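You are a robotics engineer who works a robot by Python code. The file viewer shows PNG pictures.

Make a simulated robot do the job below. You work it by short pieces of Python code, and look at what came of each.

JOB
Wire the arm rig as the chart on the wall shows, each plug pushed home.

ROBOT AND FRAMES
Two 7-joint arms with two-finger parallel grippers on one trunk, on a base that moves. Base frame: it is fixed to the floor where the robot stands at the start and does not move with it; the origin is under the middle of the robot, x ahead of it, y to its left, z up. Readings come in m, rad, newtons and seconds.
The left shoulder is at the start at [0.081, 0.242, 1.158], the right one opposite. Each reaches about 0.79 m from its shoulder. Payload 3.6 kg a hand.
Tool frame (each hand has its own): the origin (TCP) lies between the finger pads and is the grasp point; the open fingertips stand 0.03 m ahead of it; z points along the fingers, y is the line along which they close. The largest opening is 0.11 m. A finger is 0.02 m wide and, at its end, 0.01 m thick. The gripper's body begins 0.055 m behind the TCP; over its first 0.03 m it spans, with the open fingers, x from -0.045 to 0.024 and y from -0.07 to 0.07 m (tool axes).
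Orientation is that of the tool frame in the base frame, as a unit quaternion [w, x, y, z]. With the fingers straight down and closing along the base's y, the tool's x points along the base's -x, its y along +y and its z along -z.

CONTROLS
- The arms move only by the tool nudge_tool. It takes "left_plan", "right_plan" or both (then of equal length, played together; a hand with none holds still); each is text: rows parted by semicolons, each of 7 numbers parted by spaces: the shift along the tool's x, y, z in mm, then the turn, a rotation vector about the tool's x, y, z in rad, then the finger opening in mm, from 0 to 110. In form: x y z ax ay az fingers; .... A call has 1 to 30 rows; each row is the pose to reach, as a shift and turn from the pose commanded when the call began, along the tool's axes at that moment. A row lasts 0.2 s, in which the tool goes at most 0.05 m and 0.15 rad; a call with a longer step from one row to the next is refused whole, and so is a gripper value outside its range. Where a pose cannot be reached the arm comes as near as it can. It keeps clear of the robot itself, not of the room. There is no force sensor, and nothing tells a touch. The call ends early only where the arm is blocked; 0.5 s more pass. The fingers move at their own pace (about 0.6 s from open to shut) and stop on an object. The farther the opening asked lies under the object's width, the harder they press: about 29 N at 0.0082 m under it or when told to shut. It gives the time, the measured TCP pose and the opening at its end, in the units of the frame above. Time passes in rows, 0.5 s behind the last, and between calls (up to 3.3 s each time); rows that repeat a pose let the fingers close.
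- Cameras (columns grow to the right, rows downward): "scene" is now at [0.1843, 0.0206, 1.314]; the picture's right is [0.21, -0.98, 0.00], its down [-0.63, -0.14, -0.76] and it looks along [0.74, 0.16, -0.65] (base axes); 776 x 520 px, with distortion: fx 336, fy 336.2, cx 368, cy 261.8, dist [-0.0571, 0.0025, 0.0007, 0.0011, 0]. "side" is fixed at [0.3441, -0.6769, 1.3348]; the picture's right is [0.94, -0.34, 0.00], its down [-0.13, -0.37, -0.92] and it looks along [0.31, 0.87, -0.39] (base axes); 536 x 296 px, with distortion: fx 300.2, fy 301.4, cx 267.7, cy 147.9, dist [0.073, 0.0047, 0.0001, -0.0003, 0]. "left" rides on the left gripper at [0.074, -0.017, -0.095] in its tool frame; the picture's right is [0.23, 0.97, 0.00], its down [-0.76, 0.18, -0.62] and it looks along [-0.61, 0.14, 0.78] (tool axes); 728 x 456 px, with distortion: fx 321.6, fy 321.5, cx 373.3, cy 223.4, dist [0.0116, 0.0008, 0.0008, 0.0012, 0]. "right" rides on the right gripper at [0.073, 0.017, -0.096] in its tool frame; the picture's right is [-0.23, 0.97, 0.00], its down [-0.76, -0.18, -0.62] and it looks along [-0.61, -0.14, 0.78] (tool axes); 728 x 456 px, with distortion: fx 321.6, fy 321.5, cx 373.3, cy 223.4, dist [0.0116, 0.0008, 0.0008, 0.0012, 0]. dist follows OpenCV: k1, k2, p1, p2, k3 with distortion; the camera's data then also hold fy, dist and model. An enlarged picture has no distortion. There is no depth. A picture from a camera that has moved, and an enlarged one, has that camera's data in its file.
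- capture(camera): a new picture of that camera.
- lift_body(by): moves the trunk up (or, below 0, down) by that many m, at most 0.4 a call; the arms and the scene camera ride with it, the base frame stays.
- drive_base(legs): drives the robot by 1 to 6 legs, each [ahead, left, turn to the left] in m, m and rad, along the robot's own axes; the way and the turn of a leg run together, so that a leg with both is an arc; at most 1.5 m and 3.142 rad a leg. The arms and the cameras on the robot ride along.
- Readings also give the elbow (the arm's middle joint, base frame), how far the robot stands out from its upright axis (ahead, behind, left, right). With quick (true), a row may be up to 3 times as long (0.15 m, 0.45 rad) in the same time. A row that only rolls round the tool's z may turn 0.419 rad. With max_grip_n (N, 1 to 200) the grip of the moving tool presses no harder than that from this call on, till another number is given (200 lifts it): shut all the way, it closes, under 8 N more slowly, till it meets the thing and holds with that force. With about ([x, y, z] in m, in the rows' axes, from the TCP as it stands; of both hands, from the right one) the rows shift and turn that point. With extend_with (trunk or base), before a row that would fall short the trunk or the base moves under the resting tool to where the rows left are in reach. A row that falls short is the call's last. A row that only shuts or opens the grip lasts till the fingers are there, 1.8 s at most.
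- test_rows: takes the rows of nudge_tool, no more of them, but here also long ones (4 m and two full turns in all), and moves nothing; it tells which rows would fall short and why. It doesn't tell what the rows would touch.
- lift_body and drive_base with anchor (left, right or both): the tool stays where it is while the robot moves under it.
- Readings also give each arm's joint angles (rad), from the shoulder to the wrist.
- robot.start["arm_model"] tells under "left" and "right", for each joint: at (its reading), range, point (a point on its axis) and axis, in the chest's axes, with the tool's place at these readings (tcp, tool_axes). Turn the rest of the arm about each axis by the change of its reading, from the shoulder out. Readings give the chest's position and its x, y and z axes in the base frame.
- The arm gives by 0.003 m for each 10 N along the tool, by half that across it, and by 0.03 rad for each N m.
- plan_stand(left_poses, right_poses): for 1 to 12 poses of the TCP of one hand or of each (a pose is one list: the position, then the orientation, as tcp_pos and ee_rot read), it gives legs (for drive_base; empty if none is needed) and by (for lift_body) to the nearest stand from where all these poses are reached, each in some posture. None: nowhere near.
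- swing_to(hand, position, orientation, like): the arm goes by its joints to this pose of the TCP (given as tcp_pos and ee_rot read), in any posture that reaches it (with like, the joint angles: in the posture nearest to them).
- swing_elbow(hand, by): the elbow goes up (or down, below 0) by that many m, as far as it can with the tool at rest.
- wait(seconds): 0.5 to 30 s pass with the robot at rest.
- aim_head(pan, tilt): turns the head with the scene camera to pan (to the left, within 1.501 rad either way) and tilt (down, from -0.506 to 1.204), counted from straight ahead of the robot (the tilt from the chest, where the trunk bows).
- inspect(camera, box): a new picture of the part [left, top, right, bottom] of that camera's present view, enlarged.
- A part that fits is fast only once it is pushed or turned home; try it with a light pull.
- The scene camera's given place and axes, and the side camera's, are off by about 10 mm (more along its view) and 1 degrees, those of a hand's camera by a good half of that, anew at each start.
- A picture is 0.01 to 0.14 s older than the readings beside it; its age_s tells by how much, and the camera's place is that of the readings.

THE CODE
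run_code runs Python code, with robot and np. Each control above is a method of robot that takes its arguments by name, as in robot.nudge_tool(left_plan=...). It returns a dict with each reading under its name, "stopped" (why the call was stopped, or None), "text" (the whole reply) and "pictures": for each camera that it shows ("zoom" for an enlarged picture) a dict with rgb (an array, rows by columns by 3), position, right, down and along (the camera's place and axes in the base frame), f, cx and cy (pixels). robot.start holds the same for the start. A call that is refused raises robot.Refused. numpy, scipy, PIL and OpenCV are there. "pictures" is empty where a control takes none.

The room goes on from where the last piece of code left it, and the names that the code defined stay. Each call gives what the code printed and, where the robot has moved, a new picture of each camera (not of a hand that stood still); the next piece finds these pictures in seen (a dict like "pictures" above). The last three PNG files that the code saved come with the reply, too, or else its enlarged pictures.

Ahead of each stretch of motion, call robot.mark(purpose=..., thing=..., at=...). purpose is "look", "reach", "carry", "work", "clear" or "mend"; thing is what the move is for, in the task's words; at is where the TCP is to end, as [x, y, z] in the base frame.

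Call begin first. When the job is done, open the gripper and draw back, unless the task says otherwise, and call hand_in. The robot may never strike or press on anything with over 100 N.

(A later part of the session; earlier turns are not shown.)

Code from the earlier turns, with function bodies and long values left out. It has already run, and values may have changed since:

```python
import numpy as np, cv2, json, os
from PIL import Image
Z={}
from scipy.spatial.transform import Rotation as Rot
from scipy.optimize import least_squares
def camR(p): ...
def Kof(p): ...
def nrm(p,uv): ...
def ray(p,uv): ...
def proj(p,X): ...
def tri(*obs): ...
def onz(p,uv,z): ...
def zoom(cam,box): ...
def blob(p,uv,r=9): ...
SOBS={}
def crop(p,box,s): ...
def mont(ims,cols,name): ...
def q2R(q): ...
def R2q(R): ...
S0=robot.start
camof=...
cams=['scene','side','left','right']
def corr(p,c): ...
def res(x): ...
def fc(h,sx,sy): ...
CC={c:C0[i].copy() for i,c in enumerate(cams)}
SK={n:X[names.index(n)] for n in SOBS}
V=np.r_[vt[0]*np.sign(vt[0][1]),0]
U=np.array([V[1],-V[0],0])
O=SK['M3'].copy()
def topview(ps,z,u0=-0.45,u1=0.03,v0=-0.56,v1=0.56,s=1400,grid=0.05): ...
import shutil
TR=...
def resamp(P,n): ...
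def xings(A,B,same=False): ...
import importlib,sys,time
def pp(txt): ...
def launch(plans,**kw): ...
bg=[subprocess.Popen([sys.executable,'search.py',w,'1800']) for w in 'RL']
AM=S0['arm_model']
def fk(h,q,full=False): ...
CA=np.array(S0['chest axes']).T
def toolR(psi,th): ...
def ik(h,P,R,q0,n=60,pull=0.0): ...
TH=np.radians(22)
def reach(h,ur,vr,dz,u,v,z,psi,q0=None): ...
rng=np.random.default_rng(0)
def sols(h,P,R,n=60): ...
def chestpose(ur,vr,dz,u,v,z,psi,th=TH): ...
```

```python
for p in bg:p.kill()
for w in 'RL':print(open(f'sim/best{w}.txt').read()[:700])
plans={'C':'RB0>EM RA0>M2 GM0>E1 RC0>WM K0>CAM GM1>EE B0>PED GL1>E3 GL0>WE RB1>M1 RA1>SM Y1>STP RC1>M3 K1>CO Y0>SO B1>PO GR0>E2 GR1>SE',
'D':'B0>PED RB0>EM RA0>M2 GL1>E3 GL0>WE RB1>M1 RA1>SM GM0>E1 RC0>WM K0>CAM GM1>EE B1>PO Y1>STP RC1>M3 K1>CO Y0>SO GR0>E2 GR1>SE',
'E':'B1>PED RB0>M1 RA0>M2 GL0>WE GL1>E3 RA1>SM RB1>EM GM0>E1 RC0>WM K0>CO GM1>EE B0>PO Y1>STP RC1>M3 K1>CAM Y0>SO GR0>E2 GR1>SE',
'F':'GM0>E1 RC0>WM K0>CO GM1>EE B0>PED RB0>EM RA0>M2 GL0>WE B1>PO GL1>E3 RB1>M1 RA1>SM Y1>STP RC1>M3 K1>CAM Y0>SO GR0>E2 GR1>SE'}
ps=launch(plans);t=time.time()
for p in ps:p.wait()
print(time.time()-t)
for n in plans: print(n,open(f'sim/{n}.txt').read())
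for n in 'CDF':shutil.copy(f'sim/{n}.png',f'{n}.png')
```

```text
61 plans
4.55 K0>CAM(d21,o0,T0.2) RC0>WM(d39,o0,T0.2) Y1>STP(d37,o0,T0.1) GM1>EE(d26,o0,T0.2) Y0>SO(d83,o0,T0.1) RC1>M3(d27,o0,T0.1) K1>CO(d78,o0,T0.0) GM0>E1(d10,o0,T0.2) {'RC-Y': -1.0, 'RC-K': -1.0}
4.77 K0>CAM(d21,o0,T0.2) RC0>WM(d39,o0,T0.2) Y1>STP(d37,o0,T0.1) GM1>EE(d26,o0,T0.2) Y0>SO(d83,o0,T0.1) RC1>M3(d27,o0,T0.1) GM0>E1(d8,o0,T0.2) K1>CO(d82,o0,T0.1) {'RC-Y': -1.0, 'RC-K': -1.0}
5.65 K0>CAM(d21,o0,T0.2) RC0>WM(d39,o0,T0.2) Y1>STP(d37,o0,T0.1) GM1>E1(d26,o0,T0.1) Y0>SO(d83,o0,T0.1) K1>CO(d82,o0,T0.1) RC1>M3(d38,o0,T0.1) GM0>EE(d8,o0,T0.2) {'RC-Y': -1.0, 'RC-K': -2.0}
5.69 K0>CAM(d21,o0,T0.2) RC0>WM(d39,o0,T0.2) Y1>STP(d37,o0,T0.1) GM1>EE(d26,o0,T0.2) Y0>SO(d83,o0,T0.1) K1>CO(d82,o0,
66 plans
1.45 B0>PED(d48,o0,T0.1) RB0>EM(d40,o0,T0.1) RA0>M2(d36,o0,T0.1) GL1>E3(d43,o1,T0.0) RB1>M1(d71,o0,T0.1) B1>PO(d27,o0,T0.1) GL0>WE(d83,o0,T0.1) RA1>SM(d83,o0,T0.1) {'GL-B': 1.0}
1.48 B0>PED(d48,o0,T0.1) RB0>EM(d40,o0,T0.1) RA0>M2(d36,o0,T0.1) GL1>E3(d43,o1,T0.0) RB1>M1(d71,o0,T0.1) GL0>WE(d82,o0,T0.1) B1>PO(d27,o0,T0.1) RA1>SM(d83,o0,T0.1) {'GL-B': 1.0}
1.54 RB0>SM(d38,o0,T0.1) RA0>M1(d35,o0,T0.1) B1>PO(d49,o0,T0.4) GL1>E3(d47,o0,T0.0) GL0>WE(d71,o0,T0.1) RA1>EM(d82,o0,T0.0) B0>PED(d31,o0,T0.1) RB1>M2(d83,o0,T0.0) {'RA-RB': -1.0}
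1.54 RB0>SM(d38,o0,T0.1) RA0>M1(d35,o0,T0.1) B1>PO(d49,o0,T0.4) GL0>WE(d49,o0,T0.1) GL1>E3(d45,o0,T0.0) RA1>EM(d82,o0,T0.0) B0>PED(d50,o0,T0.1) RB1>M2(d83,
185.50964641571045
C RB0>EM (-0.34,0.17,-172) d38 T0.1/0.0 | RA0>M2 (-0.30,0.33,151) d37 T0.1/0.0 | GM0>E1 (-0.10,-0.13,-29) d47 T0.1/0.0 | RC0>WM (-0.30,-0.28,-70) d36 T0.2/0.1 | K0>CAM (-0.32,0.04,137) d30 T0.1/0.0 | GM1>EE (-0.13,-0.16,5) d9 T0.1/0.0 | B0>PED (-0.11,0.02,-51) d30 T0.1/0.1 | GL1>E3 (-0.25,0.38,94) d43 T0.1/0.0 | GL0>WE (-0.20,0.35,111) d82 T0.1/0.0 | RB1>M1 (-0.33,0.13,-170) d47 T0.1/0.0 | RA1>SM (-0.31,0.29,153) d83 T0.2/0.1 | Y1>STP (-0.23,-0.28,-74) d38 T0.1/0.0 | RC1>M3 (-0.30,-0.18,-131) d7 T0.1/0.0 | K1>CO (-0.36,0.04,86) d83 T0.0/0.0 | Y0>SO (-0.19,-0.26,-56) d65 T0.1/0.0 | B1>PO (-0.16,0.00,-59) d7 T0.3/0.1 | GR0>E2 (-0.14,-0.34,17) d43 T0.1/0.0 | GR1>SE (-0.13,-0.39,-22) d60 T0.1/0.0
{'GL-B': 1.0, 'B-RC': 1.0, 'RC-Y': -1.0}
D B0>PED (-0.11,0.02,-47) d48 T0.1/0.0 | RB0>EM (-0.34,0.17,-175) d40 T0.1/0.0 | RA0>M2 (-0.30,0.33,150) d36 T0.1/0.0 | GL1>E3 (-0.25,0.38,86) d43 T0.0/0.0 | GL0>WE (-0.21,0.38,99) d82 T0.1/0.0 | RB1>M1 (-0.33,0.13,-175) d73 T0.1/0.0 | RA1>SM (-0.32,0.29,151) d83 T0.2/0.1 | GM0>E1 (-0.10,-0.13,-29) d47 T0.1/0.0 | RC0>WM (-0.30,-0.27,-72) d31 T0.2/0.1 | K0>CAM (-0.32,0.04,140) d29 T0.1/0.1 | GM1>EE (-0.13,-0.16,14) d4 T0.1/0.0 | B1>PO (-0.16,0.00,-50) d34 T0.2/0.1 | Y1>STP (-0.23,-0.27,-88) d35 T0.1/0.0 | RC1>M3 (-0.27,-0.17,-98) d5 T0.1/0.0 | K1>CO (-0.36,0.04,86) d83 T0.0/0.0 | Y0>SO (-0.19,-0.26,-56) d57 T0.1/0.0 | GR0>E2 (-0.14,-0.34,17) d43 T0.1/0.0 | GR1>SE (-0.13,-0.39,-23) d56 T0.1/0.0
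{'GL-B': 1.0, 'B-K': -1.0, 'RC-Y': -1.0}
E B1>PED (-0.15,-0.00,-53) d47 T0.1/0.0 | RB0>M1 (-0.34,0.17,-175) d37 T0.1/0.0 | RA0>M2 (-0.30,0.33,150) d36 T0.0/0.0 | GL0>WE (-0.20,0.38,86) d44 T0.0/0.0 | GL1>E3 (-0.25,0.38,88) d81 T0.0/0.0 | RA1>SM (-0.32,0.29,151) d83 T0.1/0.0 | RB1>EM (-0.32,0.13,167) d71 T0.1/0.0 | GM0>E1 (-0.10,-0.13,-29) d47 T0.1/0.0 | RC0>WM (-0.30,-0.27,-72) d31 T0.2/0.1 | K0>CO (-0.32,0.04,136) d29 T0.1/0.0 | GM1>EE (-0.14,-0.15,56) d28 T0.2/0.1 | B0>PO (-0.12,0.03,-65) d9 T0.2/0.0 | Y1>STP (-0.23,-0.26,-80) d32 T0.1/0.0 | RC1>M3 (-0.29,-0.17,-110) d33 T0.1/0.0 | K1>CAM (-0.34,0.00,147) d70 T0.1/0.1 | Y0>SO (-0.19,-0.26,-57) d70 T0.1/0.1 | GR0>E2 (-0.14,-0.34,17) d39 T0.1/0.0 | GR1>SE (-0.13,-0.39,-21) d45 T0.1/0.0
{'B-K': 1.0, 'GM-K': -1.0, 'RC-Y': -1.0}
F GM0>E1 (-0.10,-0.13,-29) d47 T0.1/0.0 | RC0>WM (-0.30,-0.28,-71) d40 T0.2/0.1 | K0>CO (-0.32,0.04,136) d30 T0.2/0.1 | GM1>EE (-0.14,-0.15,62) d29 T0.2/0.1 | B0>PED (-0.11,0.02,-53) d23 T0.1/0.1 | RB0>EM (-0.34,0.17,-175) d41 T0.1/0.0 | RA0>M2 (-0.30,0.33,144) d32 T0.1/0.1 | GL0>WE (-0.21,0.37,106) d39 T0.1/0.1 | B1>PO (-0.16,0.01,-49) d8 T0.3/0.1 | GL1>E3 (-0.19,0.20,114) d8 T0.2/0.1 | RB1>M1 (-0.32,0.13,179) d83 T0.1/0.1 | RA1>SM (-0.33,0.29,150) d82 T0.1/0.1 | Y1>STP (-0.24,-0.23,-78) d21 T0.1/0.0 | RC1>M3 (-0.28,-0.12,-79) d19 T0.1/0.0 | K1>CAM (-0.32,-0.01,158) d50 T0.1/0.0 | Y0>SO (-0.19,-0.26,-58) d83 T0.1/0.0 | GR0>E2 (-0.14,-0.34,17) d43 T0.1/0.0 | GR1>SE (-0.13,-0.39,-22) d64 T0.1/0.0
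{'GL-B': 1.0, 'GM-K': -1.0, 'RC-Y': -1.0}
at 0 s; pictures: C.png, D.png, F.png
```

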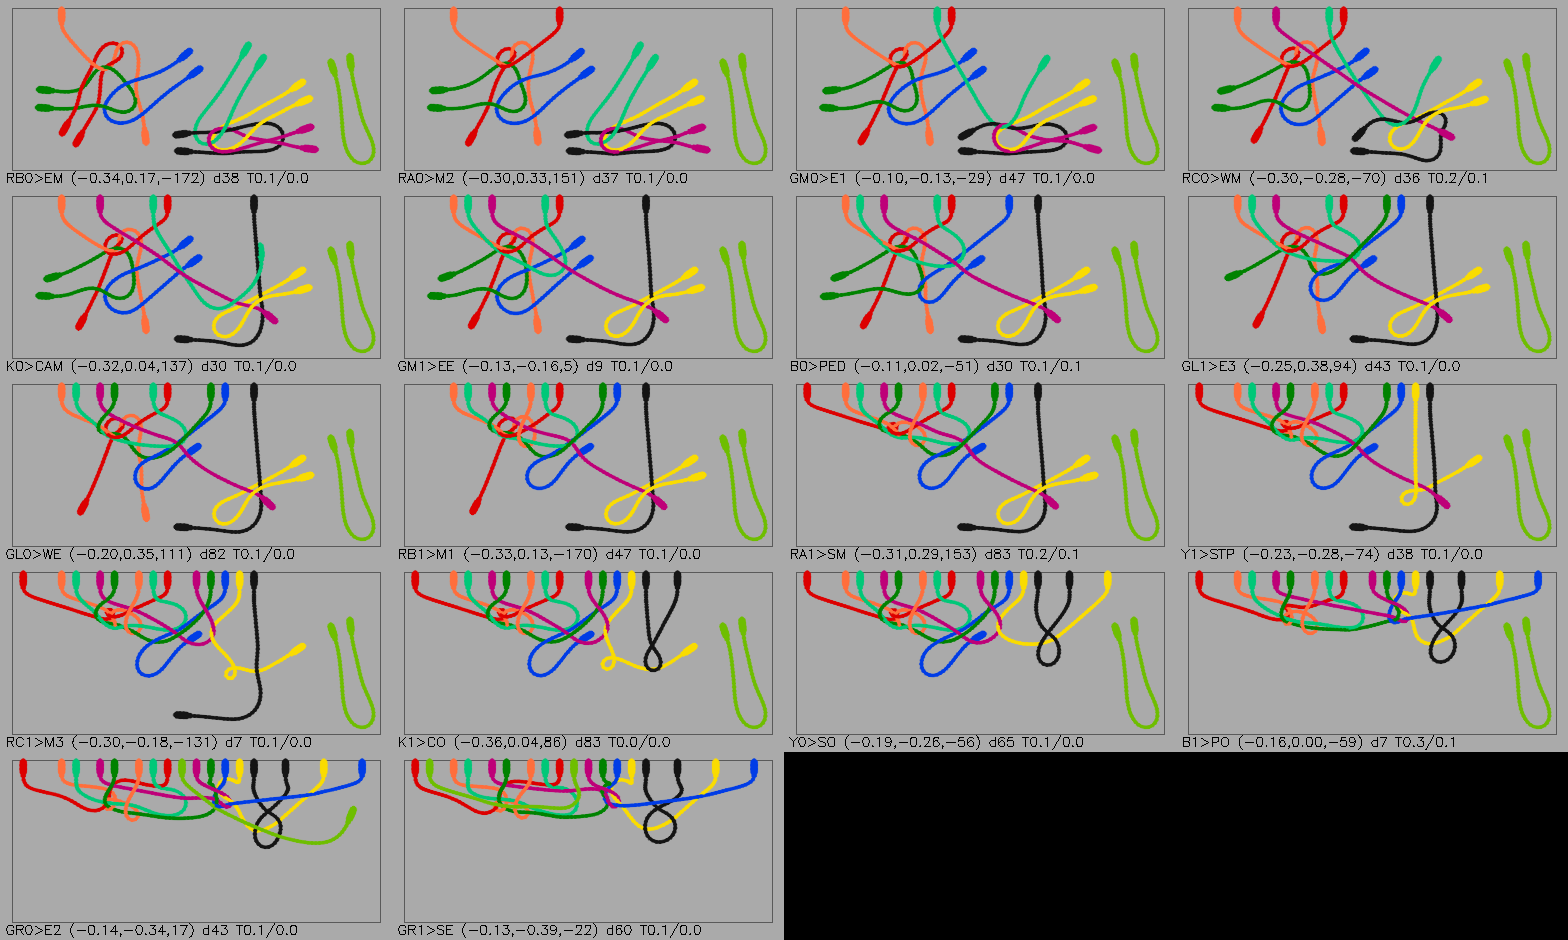

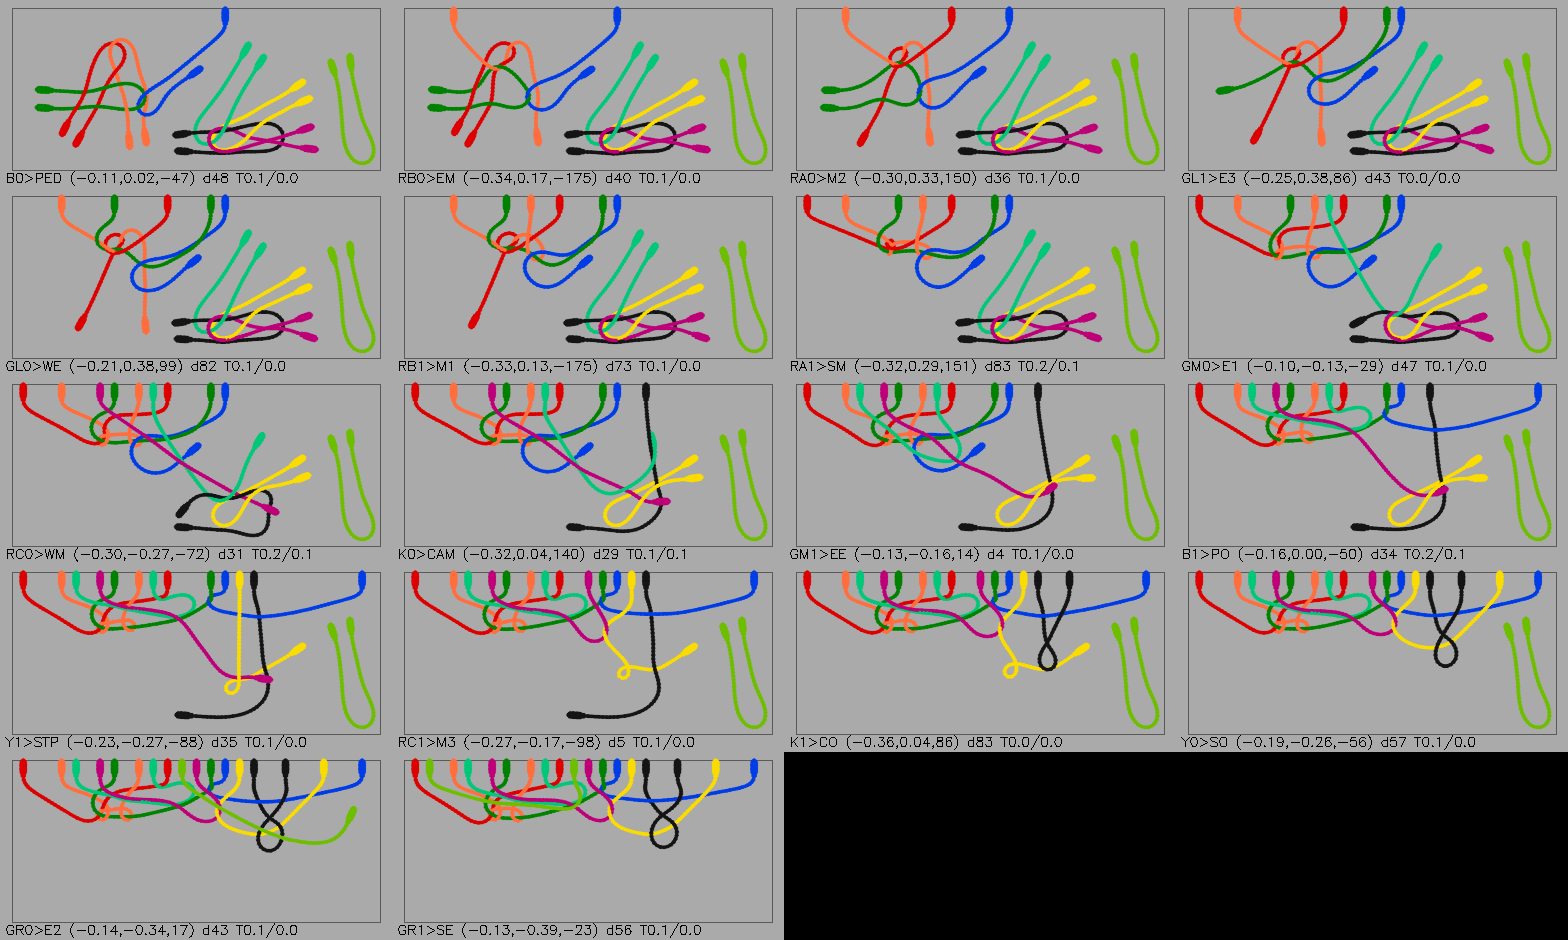

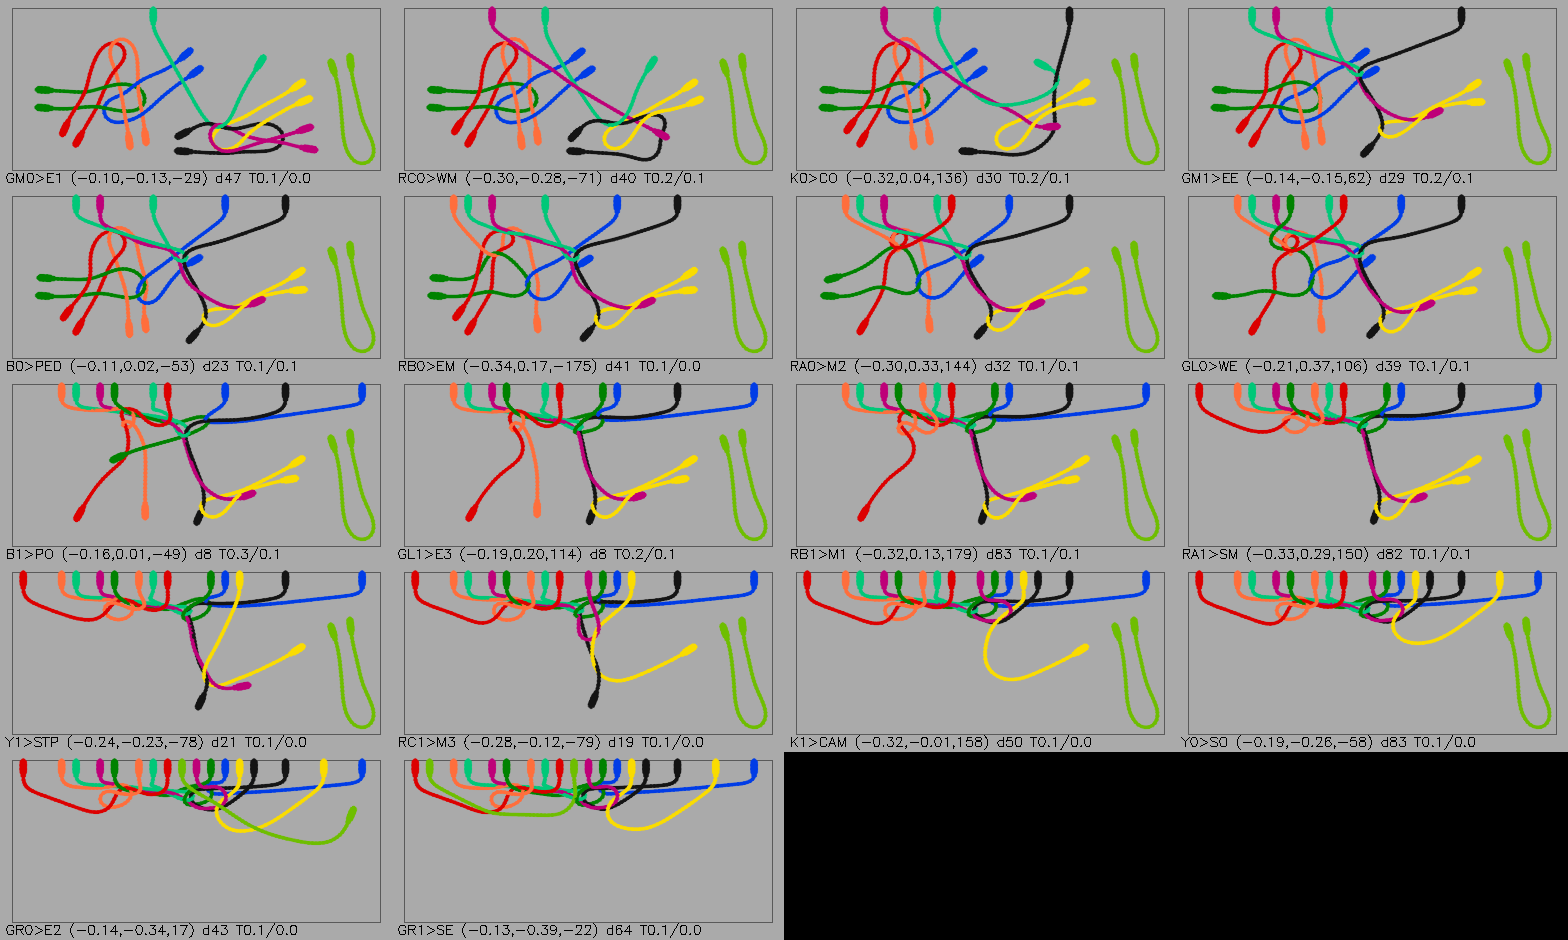

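```python
PSI=float(np.arctan2(U[1],U[0]))
def T2B(u,v,z=0): return O+u*U+v*V+np.array([0,0,z])
def B2T(X): X=np.array(X)-O; return np.array([X@U,X@V,X[...,2]]).T
robot.mark(purpose='reach',thing='blue lead plug for PED',at=T2B(-0.11,0.02,0.885).tolist())
LOG=[]
def keep(r):
    global LAST
    LAST=r;LOG.append({k:v for k,v in r.items() if k!='pictures'});return r
r=keep(robot.drive_base(legs=[[0.22,-0.015,0.283]]));print(r['text'])
r=keep(robot.aim_head(pan=0.0,tilt=1.0));print(r['text'])
print(B2T(np.r_[r['robot x, y, heading'][:2],0]))
for k,p in r['pictures'].items(): print(k,{a:b for a,b in p.items() if a in('position','right','down','along')})
```

```text
t: 3.5
left_tcp_pos: [0.5877, 0.4591, 1.1761]
left_ee_rot: [-0.001, -0.141, 0.99, 0.0]
left_grip_width: 0.1101
left_joint angles: [2.325, 0.946, -1.709, 1.625, 2.857, -2.416, 1.635]
left_elbow: [0.3288, 0.5469, 1.2677]
right_tcp_pos: [0.6298, 0.0455, 1.2236]
right_ee_rot: [0.0, -0.143, 0.99, 0.0]
right_grip_width: 0.1099
right_joint angles: [2.477, 0.45, -1.649, 1.709, -1.616, 2.129, -2.592]
right_elbow: [0.6064, -0.2371, 1.3535]
trunk travel left (down, up): [-0.275, 0.489]
robot x, y, heading: [0.2222, 0.0159, 0.287]
stands out: [0.53, 0.314, 0.547, 0.413]
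chest position: [0.278, 0.0336, 1.1617]
chest axes: [[0.9457, 0.2762, -0.1714], [-0.2803, 0.9599, 0.0002], [0.1646, 0.0479, 0.9852]]
head pan, tilt: [0.215, 0.703]
t: 4.7
left_tcp_pos: [0.5878, 0.4594, 1.1757]
left_ee_rot: [-0.001, -0.141, 0.99, 0.0]
left_grip_width: 0.1101
left_joint angles: [2.325, 0.946, -1.709, 1.625, 2.857, -2.416, 1.635]
left_elbow: [0.3288, 0.5469, 1.2677]
right_tcp_pos: [0.63, 0.0459, 1.2234]
right_ee_rot: [-0.001, -0.143, 0.99, 0.0]
right_grip_width: 0.1099
right_joint angles: [2.477, 0.45, -1.649, 1.709, -1.616, 2.129, -2.592]
right_elbow: [0.6064, -0.2371, 1.3535]
trunk travel left (down, up): [-0.275, 0.489]
robot x, y, heading: [0.222, 0.0158, 0.287]
stands out: [0.53, 0.315, 0.547, 0.413]
chest position: [0.2781, 0.0339, 1.1617]
chest axes: [[0.9457, 0.2761, -0.1718], [-0.2803, 0.9599, -0.0001], [0.1649, 0.0482, 0.9851]]
head pan, tilt: [0.0, 1.0]
[-0.6555  0.0015  0.    ]
at 5 s; pictures: scene, right, left, side
```

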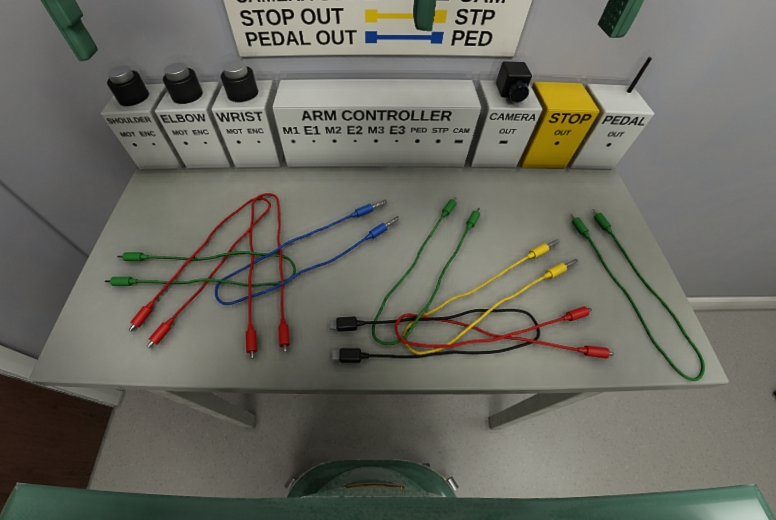

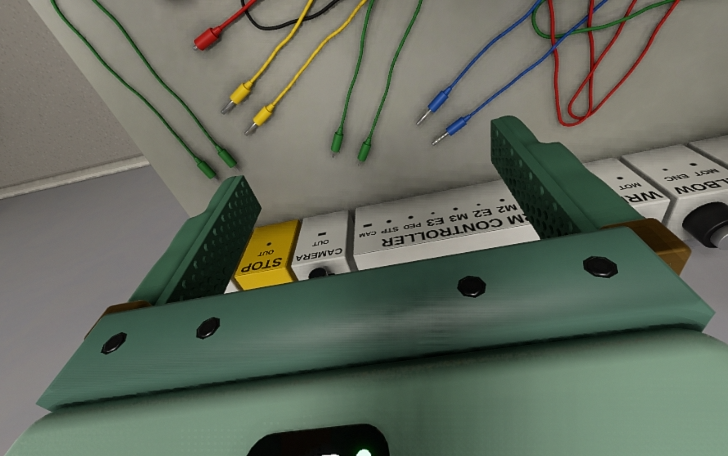

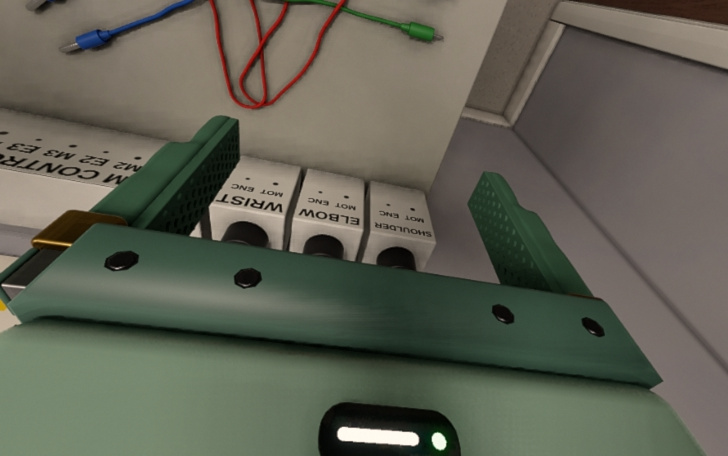

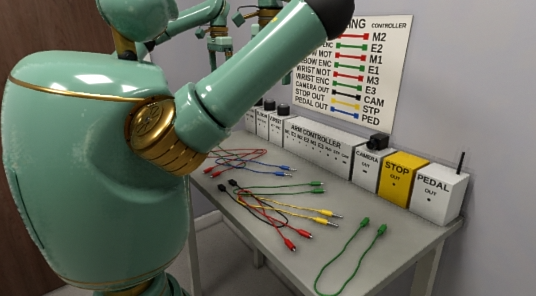

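```python
for h in('left','right'):
    for rr,pp_ in((S0,S0['pictures'][h]),(LAST,seen[h])):
        R=q2R(rr[h+'_ee_rot']);print(h,R.T@(pp_['position']-np.array(rr[h+'_tcp_pos'])),Rot.from_matrix(R.T@camR(pp_)).as_rotvec(),pp_['position'])
    c=robot.capture(camera=h);print(c['pictures'][h]['position'],c['pictures'][h]['along'],seen[h]['along'],[k for k in c.keys()][:8],c.get(h+'_tcp_pos'))
Z['n1']=zoom('scene',[95,95,300,200]);Z['n2']=zoom('scene',[275,95,480,200]);Z['n3']=zoom('scene',[460,55,665,195])
Z['nr']=zoom('right',[235,130,535,300]);Z['nl']=zoom('left',[210,130,450,280])
print(mont([Z[k] for k in('n1','n2','n3','nr','nl')],2,'m.png'))
```

```text
left [ 0.0754 -0.0186 -0.0958] [-0.5685 -0.4483  1.2885] [0.4047 0.3033 1.2722]
left [ 0.074  -0.0176 -0.0973] [-0.5673 -0.4515  1.2842] [0.5218 0.4219 1.2731]
[0.5218 0.4219 1.2731] [ 0.5423  0.3057 -0.7826] [ 0.5423  0.3057 -0.7826] ['stopped', 'text', 'taken', 'pictures'] None
right [ 0.0725  0.0165 -0.0959] [-0.4773 -0.6042  1.724 ] [ 0.3306 -0.0703  1.3185]
right [ 0.0736  0.0176 -0.0955] [-0.4786 -0.6042  1.7249] [0.5546 0.042  1.3191]
[0.5546 0.042  1.3191] [ 0.6215  0.0347 -0.7827] [ 0.6215  0.0347 -0.7827] ['stopped', 'text', 'taken', 'pictures'] None
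(519, 776)
at 5 s; pictures: m.png
```

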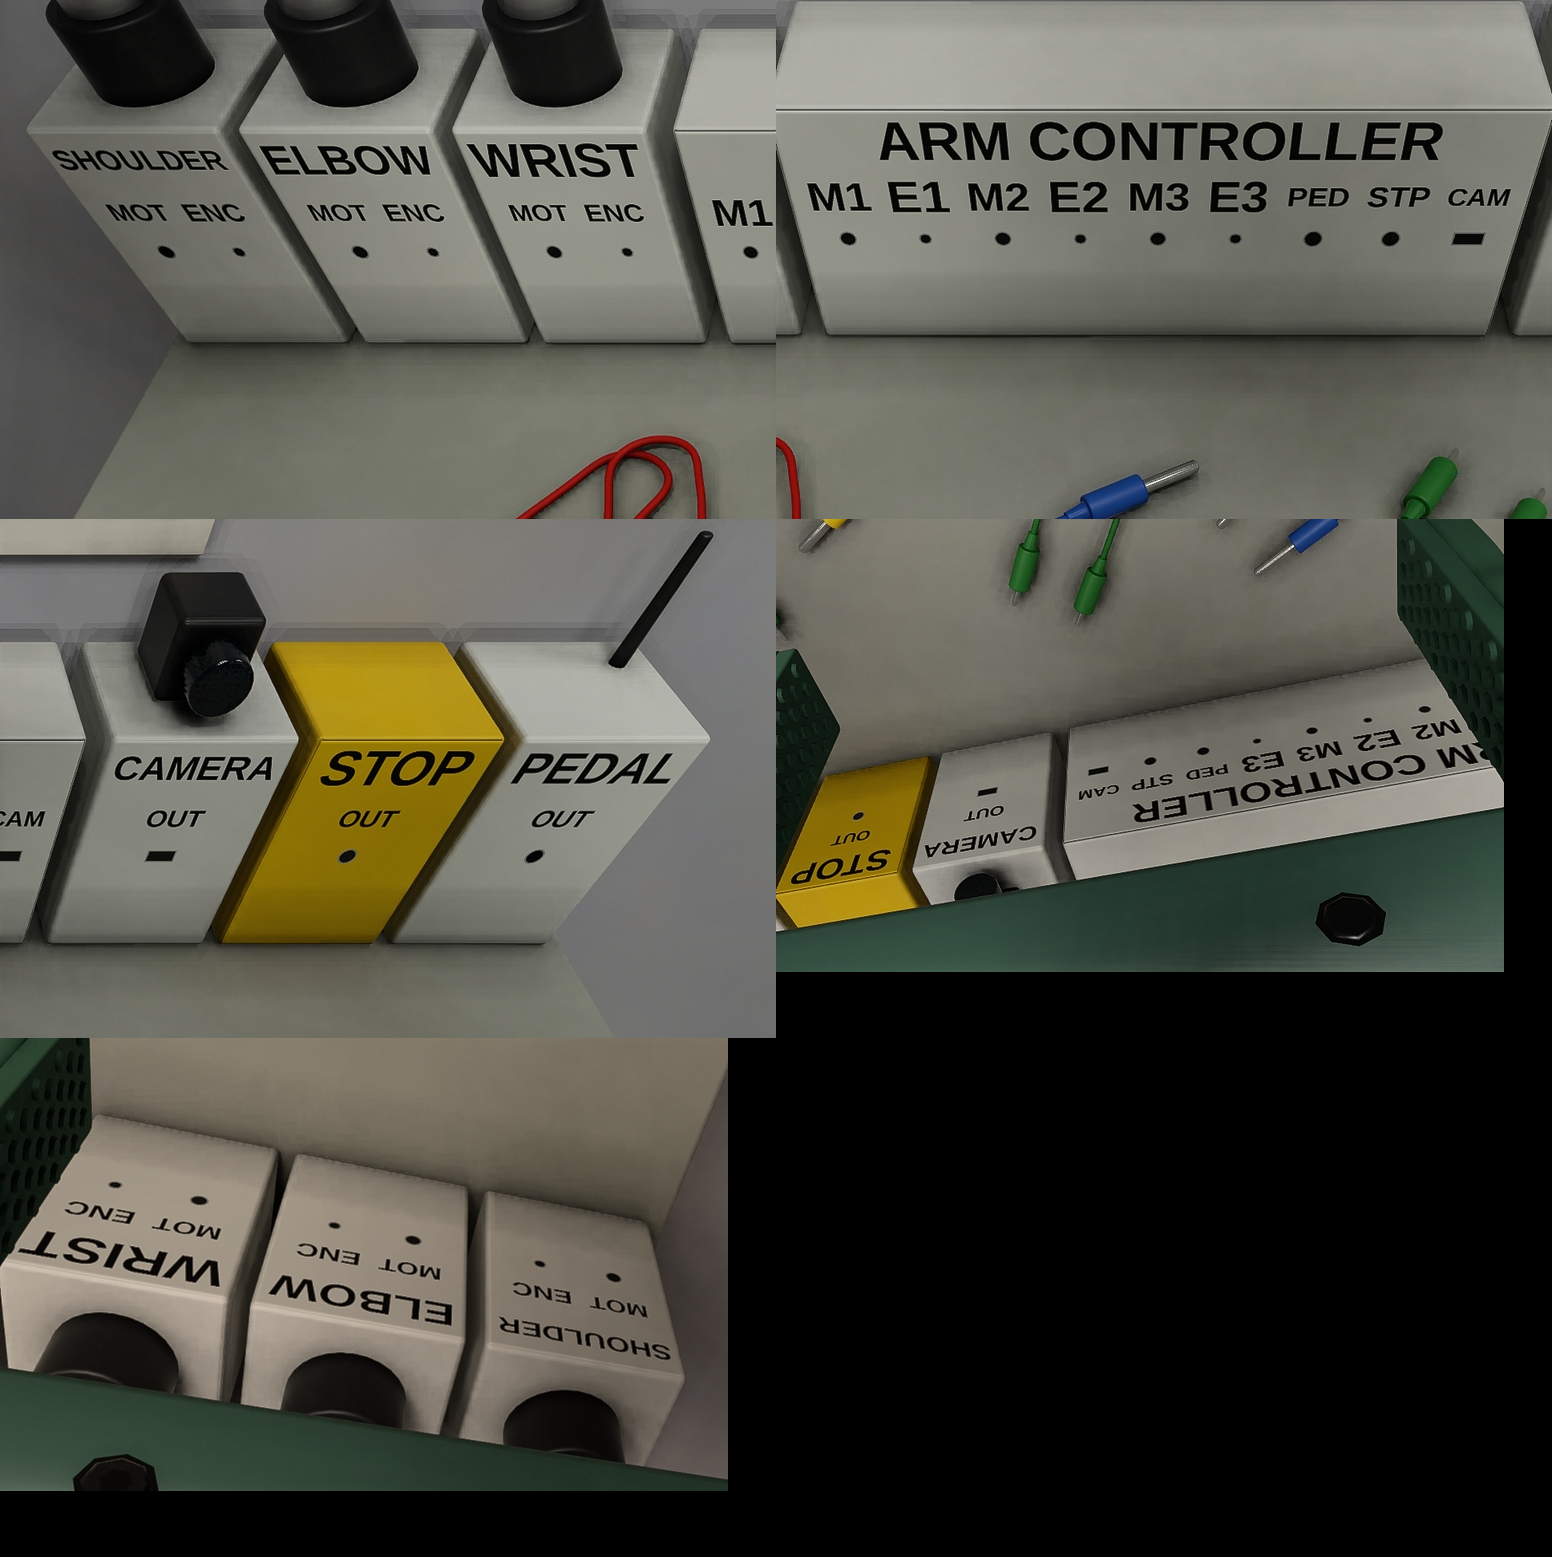

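```python
from scipy.ndimage import map_coordinates,gaussian_filter,gaussian_filter1d
DIM={'B':dict(r=.0075,L=.026,rp=.0032,Lp=.026),'Y':dict(r=.0075,L=.026,rp=.0032,Lp=.026),'R':dict(r=.008,L=.030,rp=.003,Lp=.012),'G':dict(r=.007,L=.026,rp=.002,Lp=.010),'K':dict(w=.022,h=.012,L=.028,wp=.014,hp=.006,Lp=.010)}
def plugR(yaw,pitch=0,roll=0): return Rot.from_euler('ZYX',[yaw,-pitch,roll]).as_matrix()   # columns: axis, left, up
ANG=np.linspace(0,2*np.pi,48,endpoint=False)
def body_pts(k,d=None):   # origin at centre of the front face, x toward the tip
    d=d or DIM[k]
    if k=='K':
        e=.0018;S=np.array([[np.cos(a)*np.cos(b),np.sin(a)*np.cos(b),np.sin(b)] for a in np.linspace(0,np.pi/2,4) for b in np.linspace(0,np.pi/2,4)])
        P=np.vstack([(S*e+np.array([d['L']/2,d['w']/2,d['h']/2])-e)*[i,j,l] for i in(1,-1) for j in(1,-1) for l in(1,-1)]);P[:,0]-=d['L']/2;return P
    e=.0008;out=[]
    for x,r in((0,d['r']-e),(-.3*e,d['r']-.3*e),(-e,d['r']),(-d['L']+e,d['r']),(-d['L']+.3*e,d['r']-.3*e),(-d['L'],d['r']-e)):
        out.append(np.c_[np.full(48,x),r*np.cos(ANG),r*np.sin(ANG)])
    return np.vstack(out)
def pin_pts(k,d=None):
    d=d or DIM[k]
    if k=='K': return np.array([[x,j*(d['wp']/2),l*(d['hp']/2-c)] for x,c in((0,0),(d['Lp']-.003,0),(d['Lp'],.0012)) for j in(1,-1) for l in(1,-1)])
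    return np.vstack([np.c_[np.full(48,x),r*np.cos(ANG),r*np.sin(ANG)] for x,r in [(0,d['rp'])]+[(d['Lp']-d['rp']*(1-np.sin(t)),d['rp']*np.cos(t)) for t in np.linspace(0,1.5,6)]])
def pz(p,X):   # fast projection for enlarged (undistorted) pictures
    if 'dist' in p: return proj(p,X)
    Xc=(np.reshape(X,(-1,3))-p['position'])@np.array([p['right'],p['down'],p['along']]).T
    return Xc[:,:2]/Xc[:,2:]*p['f']+[p['cx'],p['cy']]
def hull(uv): return uv[cv2.convexHull(uv.astype('f4'),returnPoints=False).ravel()]
def sdist(H,m):
    a=H[None];d=(np.roll(H,-1,0)-H)[None];r=m[:,None]-a;t=np.clip((r*d).sum(2)/((d*d).sum(2)+1e-12),0,1)
    ds=np.linalg.norm(r-t[...,None]*d,axis=2).min(1);cr=d[...,0]*r[...,1]-d[...,1]*r[...,0]
    return np.where((cr>=-1e-9).all(1)|(cr<=1e-9).all(1),-ds,ds)
def colness(k,im):
    r,g,b=[im[...,i].astype(float) for i in range(3)];mx=np.maximum(np.maximum(r,g),b)+12
    return {'R':lambda:(r-np.maximum(g,b))/mx/0.7,'G':lambda:(g-np.maximum(r,b))/mx/0.48,'B':lambda:(b-np.maximum(r,g*0.9))/mx/0.45,'Y':lambda:(np.minimum(r,g*1.15)-b)/mx/0.75,'K':lambda:np.clip((88-(mx-12))/40,0,1)*np.clip(1.6-(g-np.minimum(r,b))/12,0,1)}[k]()
def edges(p,k,H,W,n=90):
    if ('c'+k) not in p: p['c'+k]=gaussian_filter(np.clip(colness(k,p['rgb']),0,1.1),0.8)
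    Cn=p['c'+k];Hc=np.vstack([H,H[:1]]);s=np.r_[0,np.cumsum(np.linalg.norm(np.diff(Hc,axis=0),axis=1))];t=np.linspace(0,s[-1],n,endpoint=False)
    f=lambda t:np.c_[np.interp(t%s[-1],s,Hc[:,0]),np.interp(t%s[-1],s,Hc[:,1])]
    P=f(t);T=f(t+1.5)-f(t-1.5);N=np.c_[T[:,1],-T[:,0]];N/=np.linalg.norm(N,axis=1)[:,None];N*=np.sign(((P-H.mean(0))*N).sum(1))[:,None]
    o=np.arange(-W-6,W+6.01,0.5);S=P[:,None]+N[:,None]*o[None,:,None];co=[S[...,1],S[...,0]]
    c=map_coordinates(Cn,co,order=1,mode='nearest');rgb=np.stack([map_coordinates(p['rgb'][...,i].astype(float),co,order=1,mode='nearest') for i in range(3)],-1)
    G=np.linalg.norm(gaussian_filter1d(rgb,1.6,axis=1,order=1),axis=2);out=[];h,w=Cn.shape
    for i in range(n):
        if not(4<P[i,0]<w-4 and 4<P[i,1]<h-4): continue
        dc=c[i,:-16]-c[i,16:];dc=dc*(c[i,:-16]>0.55)*(c[i,16:]<0.5)
        if dc.max()<0.35: continue
        sc=dc*(1-0.3*np.abs(o[8:-8])/W)+0.3*(c[i,5:-11]-c[i,11:-5])*(dc>0);j=int(np.argmax(sc))+8
        j=j-4+int(np.argmax(G[i,j-4:j+5]));a,b,cc=G[i,j-1:j+2];den=a-2*b+cc
        out.append(P[i]+N[i]*(o[j]+(0.5*np.clip(0.5*(a-cc)/den,-1,1) if den<0 else 0)))
    return np.array(out).reshape(-1,2)
def fitplug(ps,k,x0,sig,dims=None,Ws=(22,10,5,4),prior=None,keepfn=None):
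    # x=[front face centre(3),yaw,pitch,roll]; sig: prior sigmas; dims: names of sizes to fit too
    x0=np.array(x0,float);dn=dims or [];y=np.r_[x0,[DIM[k][n] for n in dn]];y0=y.copy();sg=np.r_[sig,[.003]*len(dn)]
    def Hs(y):
        d=dict(DIM[k]);d.update(zip(dn,y[6:]));X=y[:3]+body_pts(k,d)@plugR(*y[3:6]).T
        return [hull(pz(p,X)) for p in ps]
    for W in Ws:
        E=[edges(p,k,H,W) for p,H in zip(ps,Hs(y))]
        if keepfn: E=[keepfn(p,e,y) for p,e in zip(ps,E)]
        def f(q):
            yy=y0+q*sg;r=[sdist(H,e)/0.7 for H,e in zip(Hs(yy),E) if len(e)]
            r=np.concatenate(r) if r else np.zeros(0);c=max(1.2,W/4);r=np.sign(r)*c*np.sqrt(np.log1p((r/c)**2))
            return np.r_[r*0.5,q,prior(yy) if prior else []]
        s=least_squares(f,(y-y0)/sg,diff_step=None,max_nfev=25,jac=lambda q:(lambda f0:np.array([(f(q+e*1e-3)-f0)/1e-3 for e in np.eye(len(q))]).T)(f(q)));y=y0+s.x*sg
    r=[sdist(H,e) if len(e) else np.zeros(0) for H,e in zip(Hs(y),E)]
    cov=np.linalg.inv(s.jac.T@s.jac)*np.outer(sg,sg)
    return dict(x=y[:6],dims=dict(zip(dn,y[6:].round(5).tolist())),E=E,H=Hs(y),n=[len(e) for e in E],med=[round(float(np.median(np.abs(a))),2) if len(a) else None for a in r],sd=np.sqrt(np.diag(cov)))
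def drawfit(p,k,F,i=0):
    im=np.ascontiguousarray(p['rgb']).copy();x=F['x']
    cv2.polylines(im,[np.round(F['H'][i]*8).astype(np.int32)],True,(255,255,255),1,cv2.LINE_AA,3)
    cv2.polylines(im,[np.round(hull(pz(p,x[:3]+pin_pts(k)@plugR(*x[3:]).T))*8).astype(np.int32)],True,(255,0,255),1,cv2.LINE_AA,3)
    for e in F['E'][i]: cv2.circle(im,tuple(np.round(e*8).astype(int).tolist()),10,(255,160,0),-1,cv2.LINE_AA,3)
    return im
def zoomat(cam,X,scale=6,base=None):
    p=corr(base or seen[cam],CC[cam]);uv=proj(p,X)[0];h,w=p['rgb'].shape[:2];bw,bh=w/scale/2,h/scale/2
    u=np.clip(uv[0],bw,w-bw);v=np.clip(uv[1],bh,h-bh)
    return zoom(cam,[u-bw,v-bh,u+bw,v+bh])
def tpx(c,r): return T2B(0.03-r/1400,0.56-c/1400,0.857)
ims=[];PL={}
for c,k in(('B','B'),('RB','R'),('GM','G'),('K','K')):
    a,b=tpx(*TR[c][0]),tpx(*TR[c][1]);yaw=np.arctan2(*(a-b)[[1,0]]);ax=(a-b)/np.linalg.norm(a-b)
    z=corr(zoomat('scene',b+ax*0.03),CC['scene'])
    F=fitplug([z],k,np.r_[b+ax*0.038,yaw,0,0],[.01,.01,.0003,.2,.01,.001],dims=['r','L'] if k!='K' else ['w','h','L'],Ws=(30,22,10,5,4))
    print(c,B2T(F['x'][:3]),np.degrees(F['x'][3]-PSI),F['dims'],F['n'],F['med']);uv=F['H'][0].mean(0).astype(int)
    im=drawfit(z,k,F)[max(uv[1]-130,0):uv[1]+130,max(uv[0]-190,0):uv[0]+190];ims.append(cv2.resize(im,None,fx=2,fy=2,interpolation=cv2.INTER_CUBIC))
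mont(ims,2,'m.png')
```

```text
B [-0.1069  0.0072  0.857 ] -61.62805847885354 {'r': 0.00683, 'L': 0.02815} [83] [0.11]
RB [-0.3547  0.1629  0.857 ] -166.25063285764548 {'r': 0.0069, 'L': 0.02823} [76] [0.08]
GM [-0.0943 -0.1314  0.857 ] -33.310377170753924 {'r': 0.00676, 'L': 0.02836} [84] [0.24]
K [-0.3174  0.0577  0.857 ] 93.90950619197534 {'w': 0.01873, 'h': 0.0104, 'L': 0.0306} [45] [0.17]
at 5 s; pictures: m.png
```

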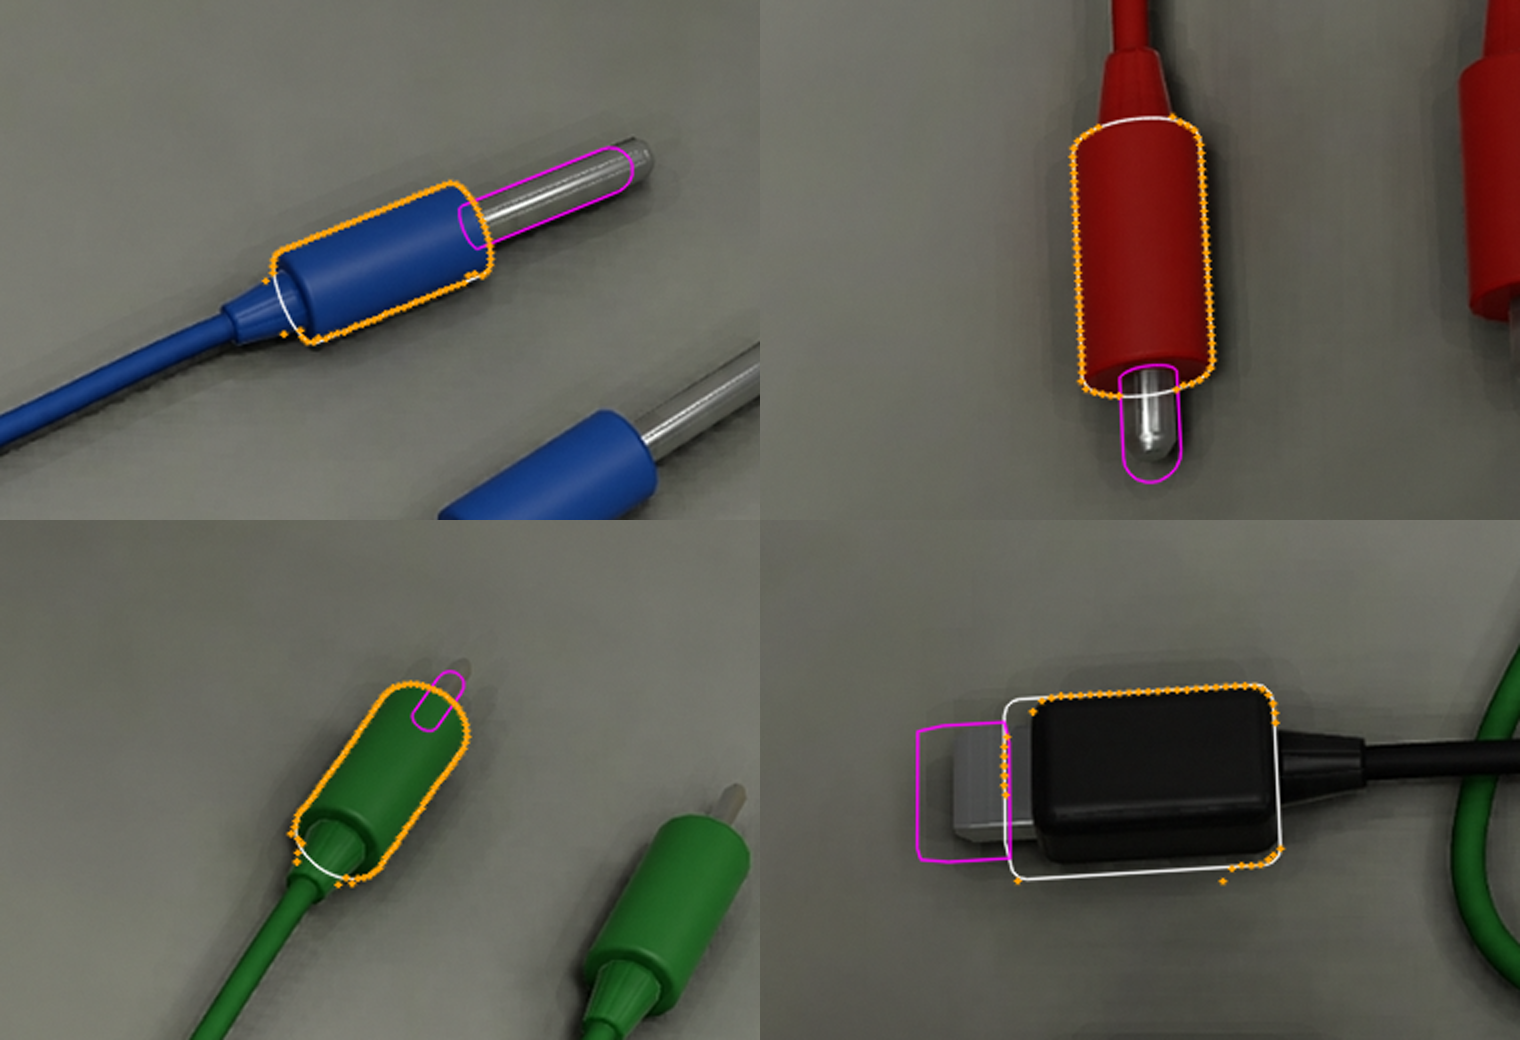

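```python
for k in 'BYRG': DIM[k].update(r=.0069,L=.0282)
DIM['B']['Lp']=DIM['Y']['Lp']=.029;DIM['R'].update(Lp=.0095,rp=.00275);DIM['G'].update(Lp=.013,rp=.00175);DIM['K'].update(w=.016,h=.010,L=.028,wp=.012,hp=.0045,Lp=.009)
KIND={'B':'B','Y':'Y','K':'K','RA':'R','RB':'R','RC':'R','GL':'G','GM':'G','GR':'G'}
VIEWS={};OBS=[]
def addview(vid,cam,p): VIEWS[vid]=dict(cam=cam,pos=np.array(p['position'],float),R=camR(p))
def addobs(vid,name,p,uv,sig): OBS.append((vid,name,nrm(p,uv)[0],sig/p['f']))
for c in cams: addview(c+'0',c,S0['pictures'][c])
for c in('scene','left','right'): addview(c+'1',c,seen[c])
for n,l in SOBS.items():
    for k,uv in l: addobs(camof[k]+'0',n,Z[k],uv,0.3)
for k,cam,ns in(('n1','scene',['SM','SE','EM','EE','WM','WE','M1']),('n2','scene',['M1','E1','M2','E2','M3','E3','PED','STP','CAM']),('n3','scene',['CO','SO','PO']),('nr','right',['M2','E2','M3','E3','PED','STP','CAM','CO','SO']),('nl','left',['SM','SE','EM','EE','WM','WE'])):
    p=corr(Z[k],CC[cam])
    for n in ns:
        uv0=proj(p,SK[n])[0];uv=blob(Z[k],uv0,19 if n in('CAM','CO') else 14);addobs(cam+'1',n,Z[k],uv,0.3)
        if n in('SM','M3','SO'):print(k,n,(uv-uv0).round(1))
def centre(x,k): return x[:3]-plugR(*x[3:6])[:,0]*DIM[k]['L']/2
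PL={}
for c in TR:
    k=KIND[c]
    if k=='K': continue
    for e in(0,1):
        a,b=(tpx(*TR[c][0]),tpx(*TR[c][1])) if e==0 else (tpx(*TR[c][-1]),tpx(*TR[c][-2]));yaw=np.arctan2(*(a-b)[[1,0]]);ax=(a-b)/np.linalg.norm(a-b)
        z=zoomat('scene',b+ax*0.03);p=corr(z,CC['scene'])
        F=fitplug([p],k,np.r_[b+ax*0.038,yaw,0,0],[.01,.01,.0003,.2,.01,.001],Ws=(30,22,10,4));PL[c+str(e)]=F['x'];nm='P'+c+str(e)
        addobs('scene1',nm,z,pz(p,centre(F['x'],k))[0],0.4);txt=f"{c}{e} {B2T(F['x'][:3])} {np.degrees(F['x'][3]-PSI):.0f} {F['n']} {F['med']}"
        cand=[('scene0',Z[q]) for q in 'abc']+[('left0',Z['d']),('left0',Z['f']),('right0',Z['rh'])]
        if c in('B','Y','GM','GR') : cand.append(('right1',zoomat('right',F['x'][:3])))
        if c+str(e) in('B0','GL0'): cand.append(('left1',zoomat('left',F['x'][:3])))
        for vid,z in cand:
            p=corr(z,CC[vid[:-1]]);uv=pz(p,centre(F['x'],k))[0];h,w=z['rgb'].shape[:2]
            if not(25<uv[0]<w-25 and 25<uv[1]<h-25): continue
            try: G=fitplug([p],k,F['x'],[.005,.005,.0003,.03,.01,.001],Ws=(16,8,4))
            except Exception as ex: continue
            ok=G['n'][0]>=65 and G['med'][0]<0.45;txt+=f" | {vid} {G['n'][0]} {G['med'][0]}"+('' if ok else ' x')
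            if ok: addobs(vid,nm,z,pz(p,centre(G['x'],k))[0],0.4)
        print(txt)
Image.fromarray(np.zeros((4,4,3),np.uint8)).save('m.png')
```

```text
n1 SM [0.9 2.3]
n2 M3 [-0.2  2.5]
n3 SO [-1.1  2.2]
nr M3 [ 4.6 11.2]
nr SO [2.6 0.5]
nl SM [-1.2 -2.8]
RA0 [-0.3206  0.336   0.857 ] 158 [82] [0.11] | scene0 84 0.39 | left0 84 0.22
RA1 [-0.3442  0.3012  0.857 ] 153 [82] [0.08] | scene0 84 0.35 | left0 84 0.29
RB0 [-0.3546  0.1629  0.857 ] -166 [76] [0.09] | scene0 78 0.18 | left0 84 0.38
RB1 [-0.3461  0.121   0.8569] -169 [77] [0.13] | scene0 79 0.26 | left0 84 0.63 x | right0 85 0.23
GL0 [-0.2071  0.3961  0.857 ] 90 [85] [0.2] | scene0 86 0.19 | left0 85 0.08 | left1 81 0.12
GL1 [-0.2516  0.3975  0.857 ] 90 [85] [0.34] | scene0 85 0.34 | left0 85 0.06
B0 [-0.1069  0.0072  0.8569] -62 [83] [0.2] | scene0 86 0.4 | left0 88 0.11 | left0 86 0.16 | right0 0 None x | right1 82 0.35 | left1 82 0.45 x
B1 [-0.1475 -0.014   0.8569] -51 [83] [0.38] | scene0 86 0.29 | left0 33 0.13 x | left0 30 0.22 x | right0 0 None x | right1 82 0.37
GM0 [-0.0944 -0.1313  0.8569] -33 [84] [0.38] | scene0 87 0.12 | left0 0 None x | right0 87 0.13 | right1 83 0.21
GM1 [-0.1192 -0.1675  0.857 ] -31 [84] [0.24] | scene0 87 0.11 | left0 0 None x | right0 87 0.07 | right1 83 0.18
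RC0 [-0.2966 -0.2932  0.8569] -73 [84] [0.46] | scene0 86 0.17 | scene0 85 0.29 | right0 87 0.12
RC1 [-0.3572 -0.3017  0.8569] -98 [84] [0.4] | scene0 84 0.25 | scene0 84 0.34 | right0 85 0.11
Y0 [-0.1879 -0.2657  0.857 ] -61 [83] [0.15] | scene0 87 0.43 | scene0 85 0.37 | left0 81 0.19 | right0 86 0.59 x | right1 82 0.11
Y1 [-0.2243 -0.2827  0.857 ] -63 [84] [0.12] | scene0 86 0.43 | scene0 86 0.35 | left0 66 0.27 | right0 86 0.56 x | right1 81 0.31
GR0 [-0.131  -0.3332  0.857 ] 14 [82] [0.11] | scene0 86 0.32 | scene0 85 0.25 | left0 72 0.76 x | right1 83 0.23
GR1 [-0.1203 -0.376   0.857 ] 13 [82] [0.14] | scene0 87 0.33 | scene0 85 0.29 | right1 82 0.12
at 5 s; pictures: none, as the robot has not moved
```

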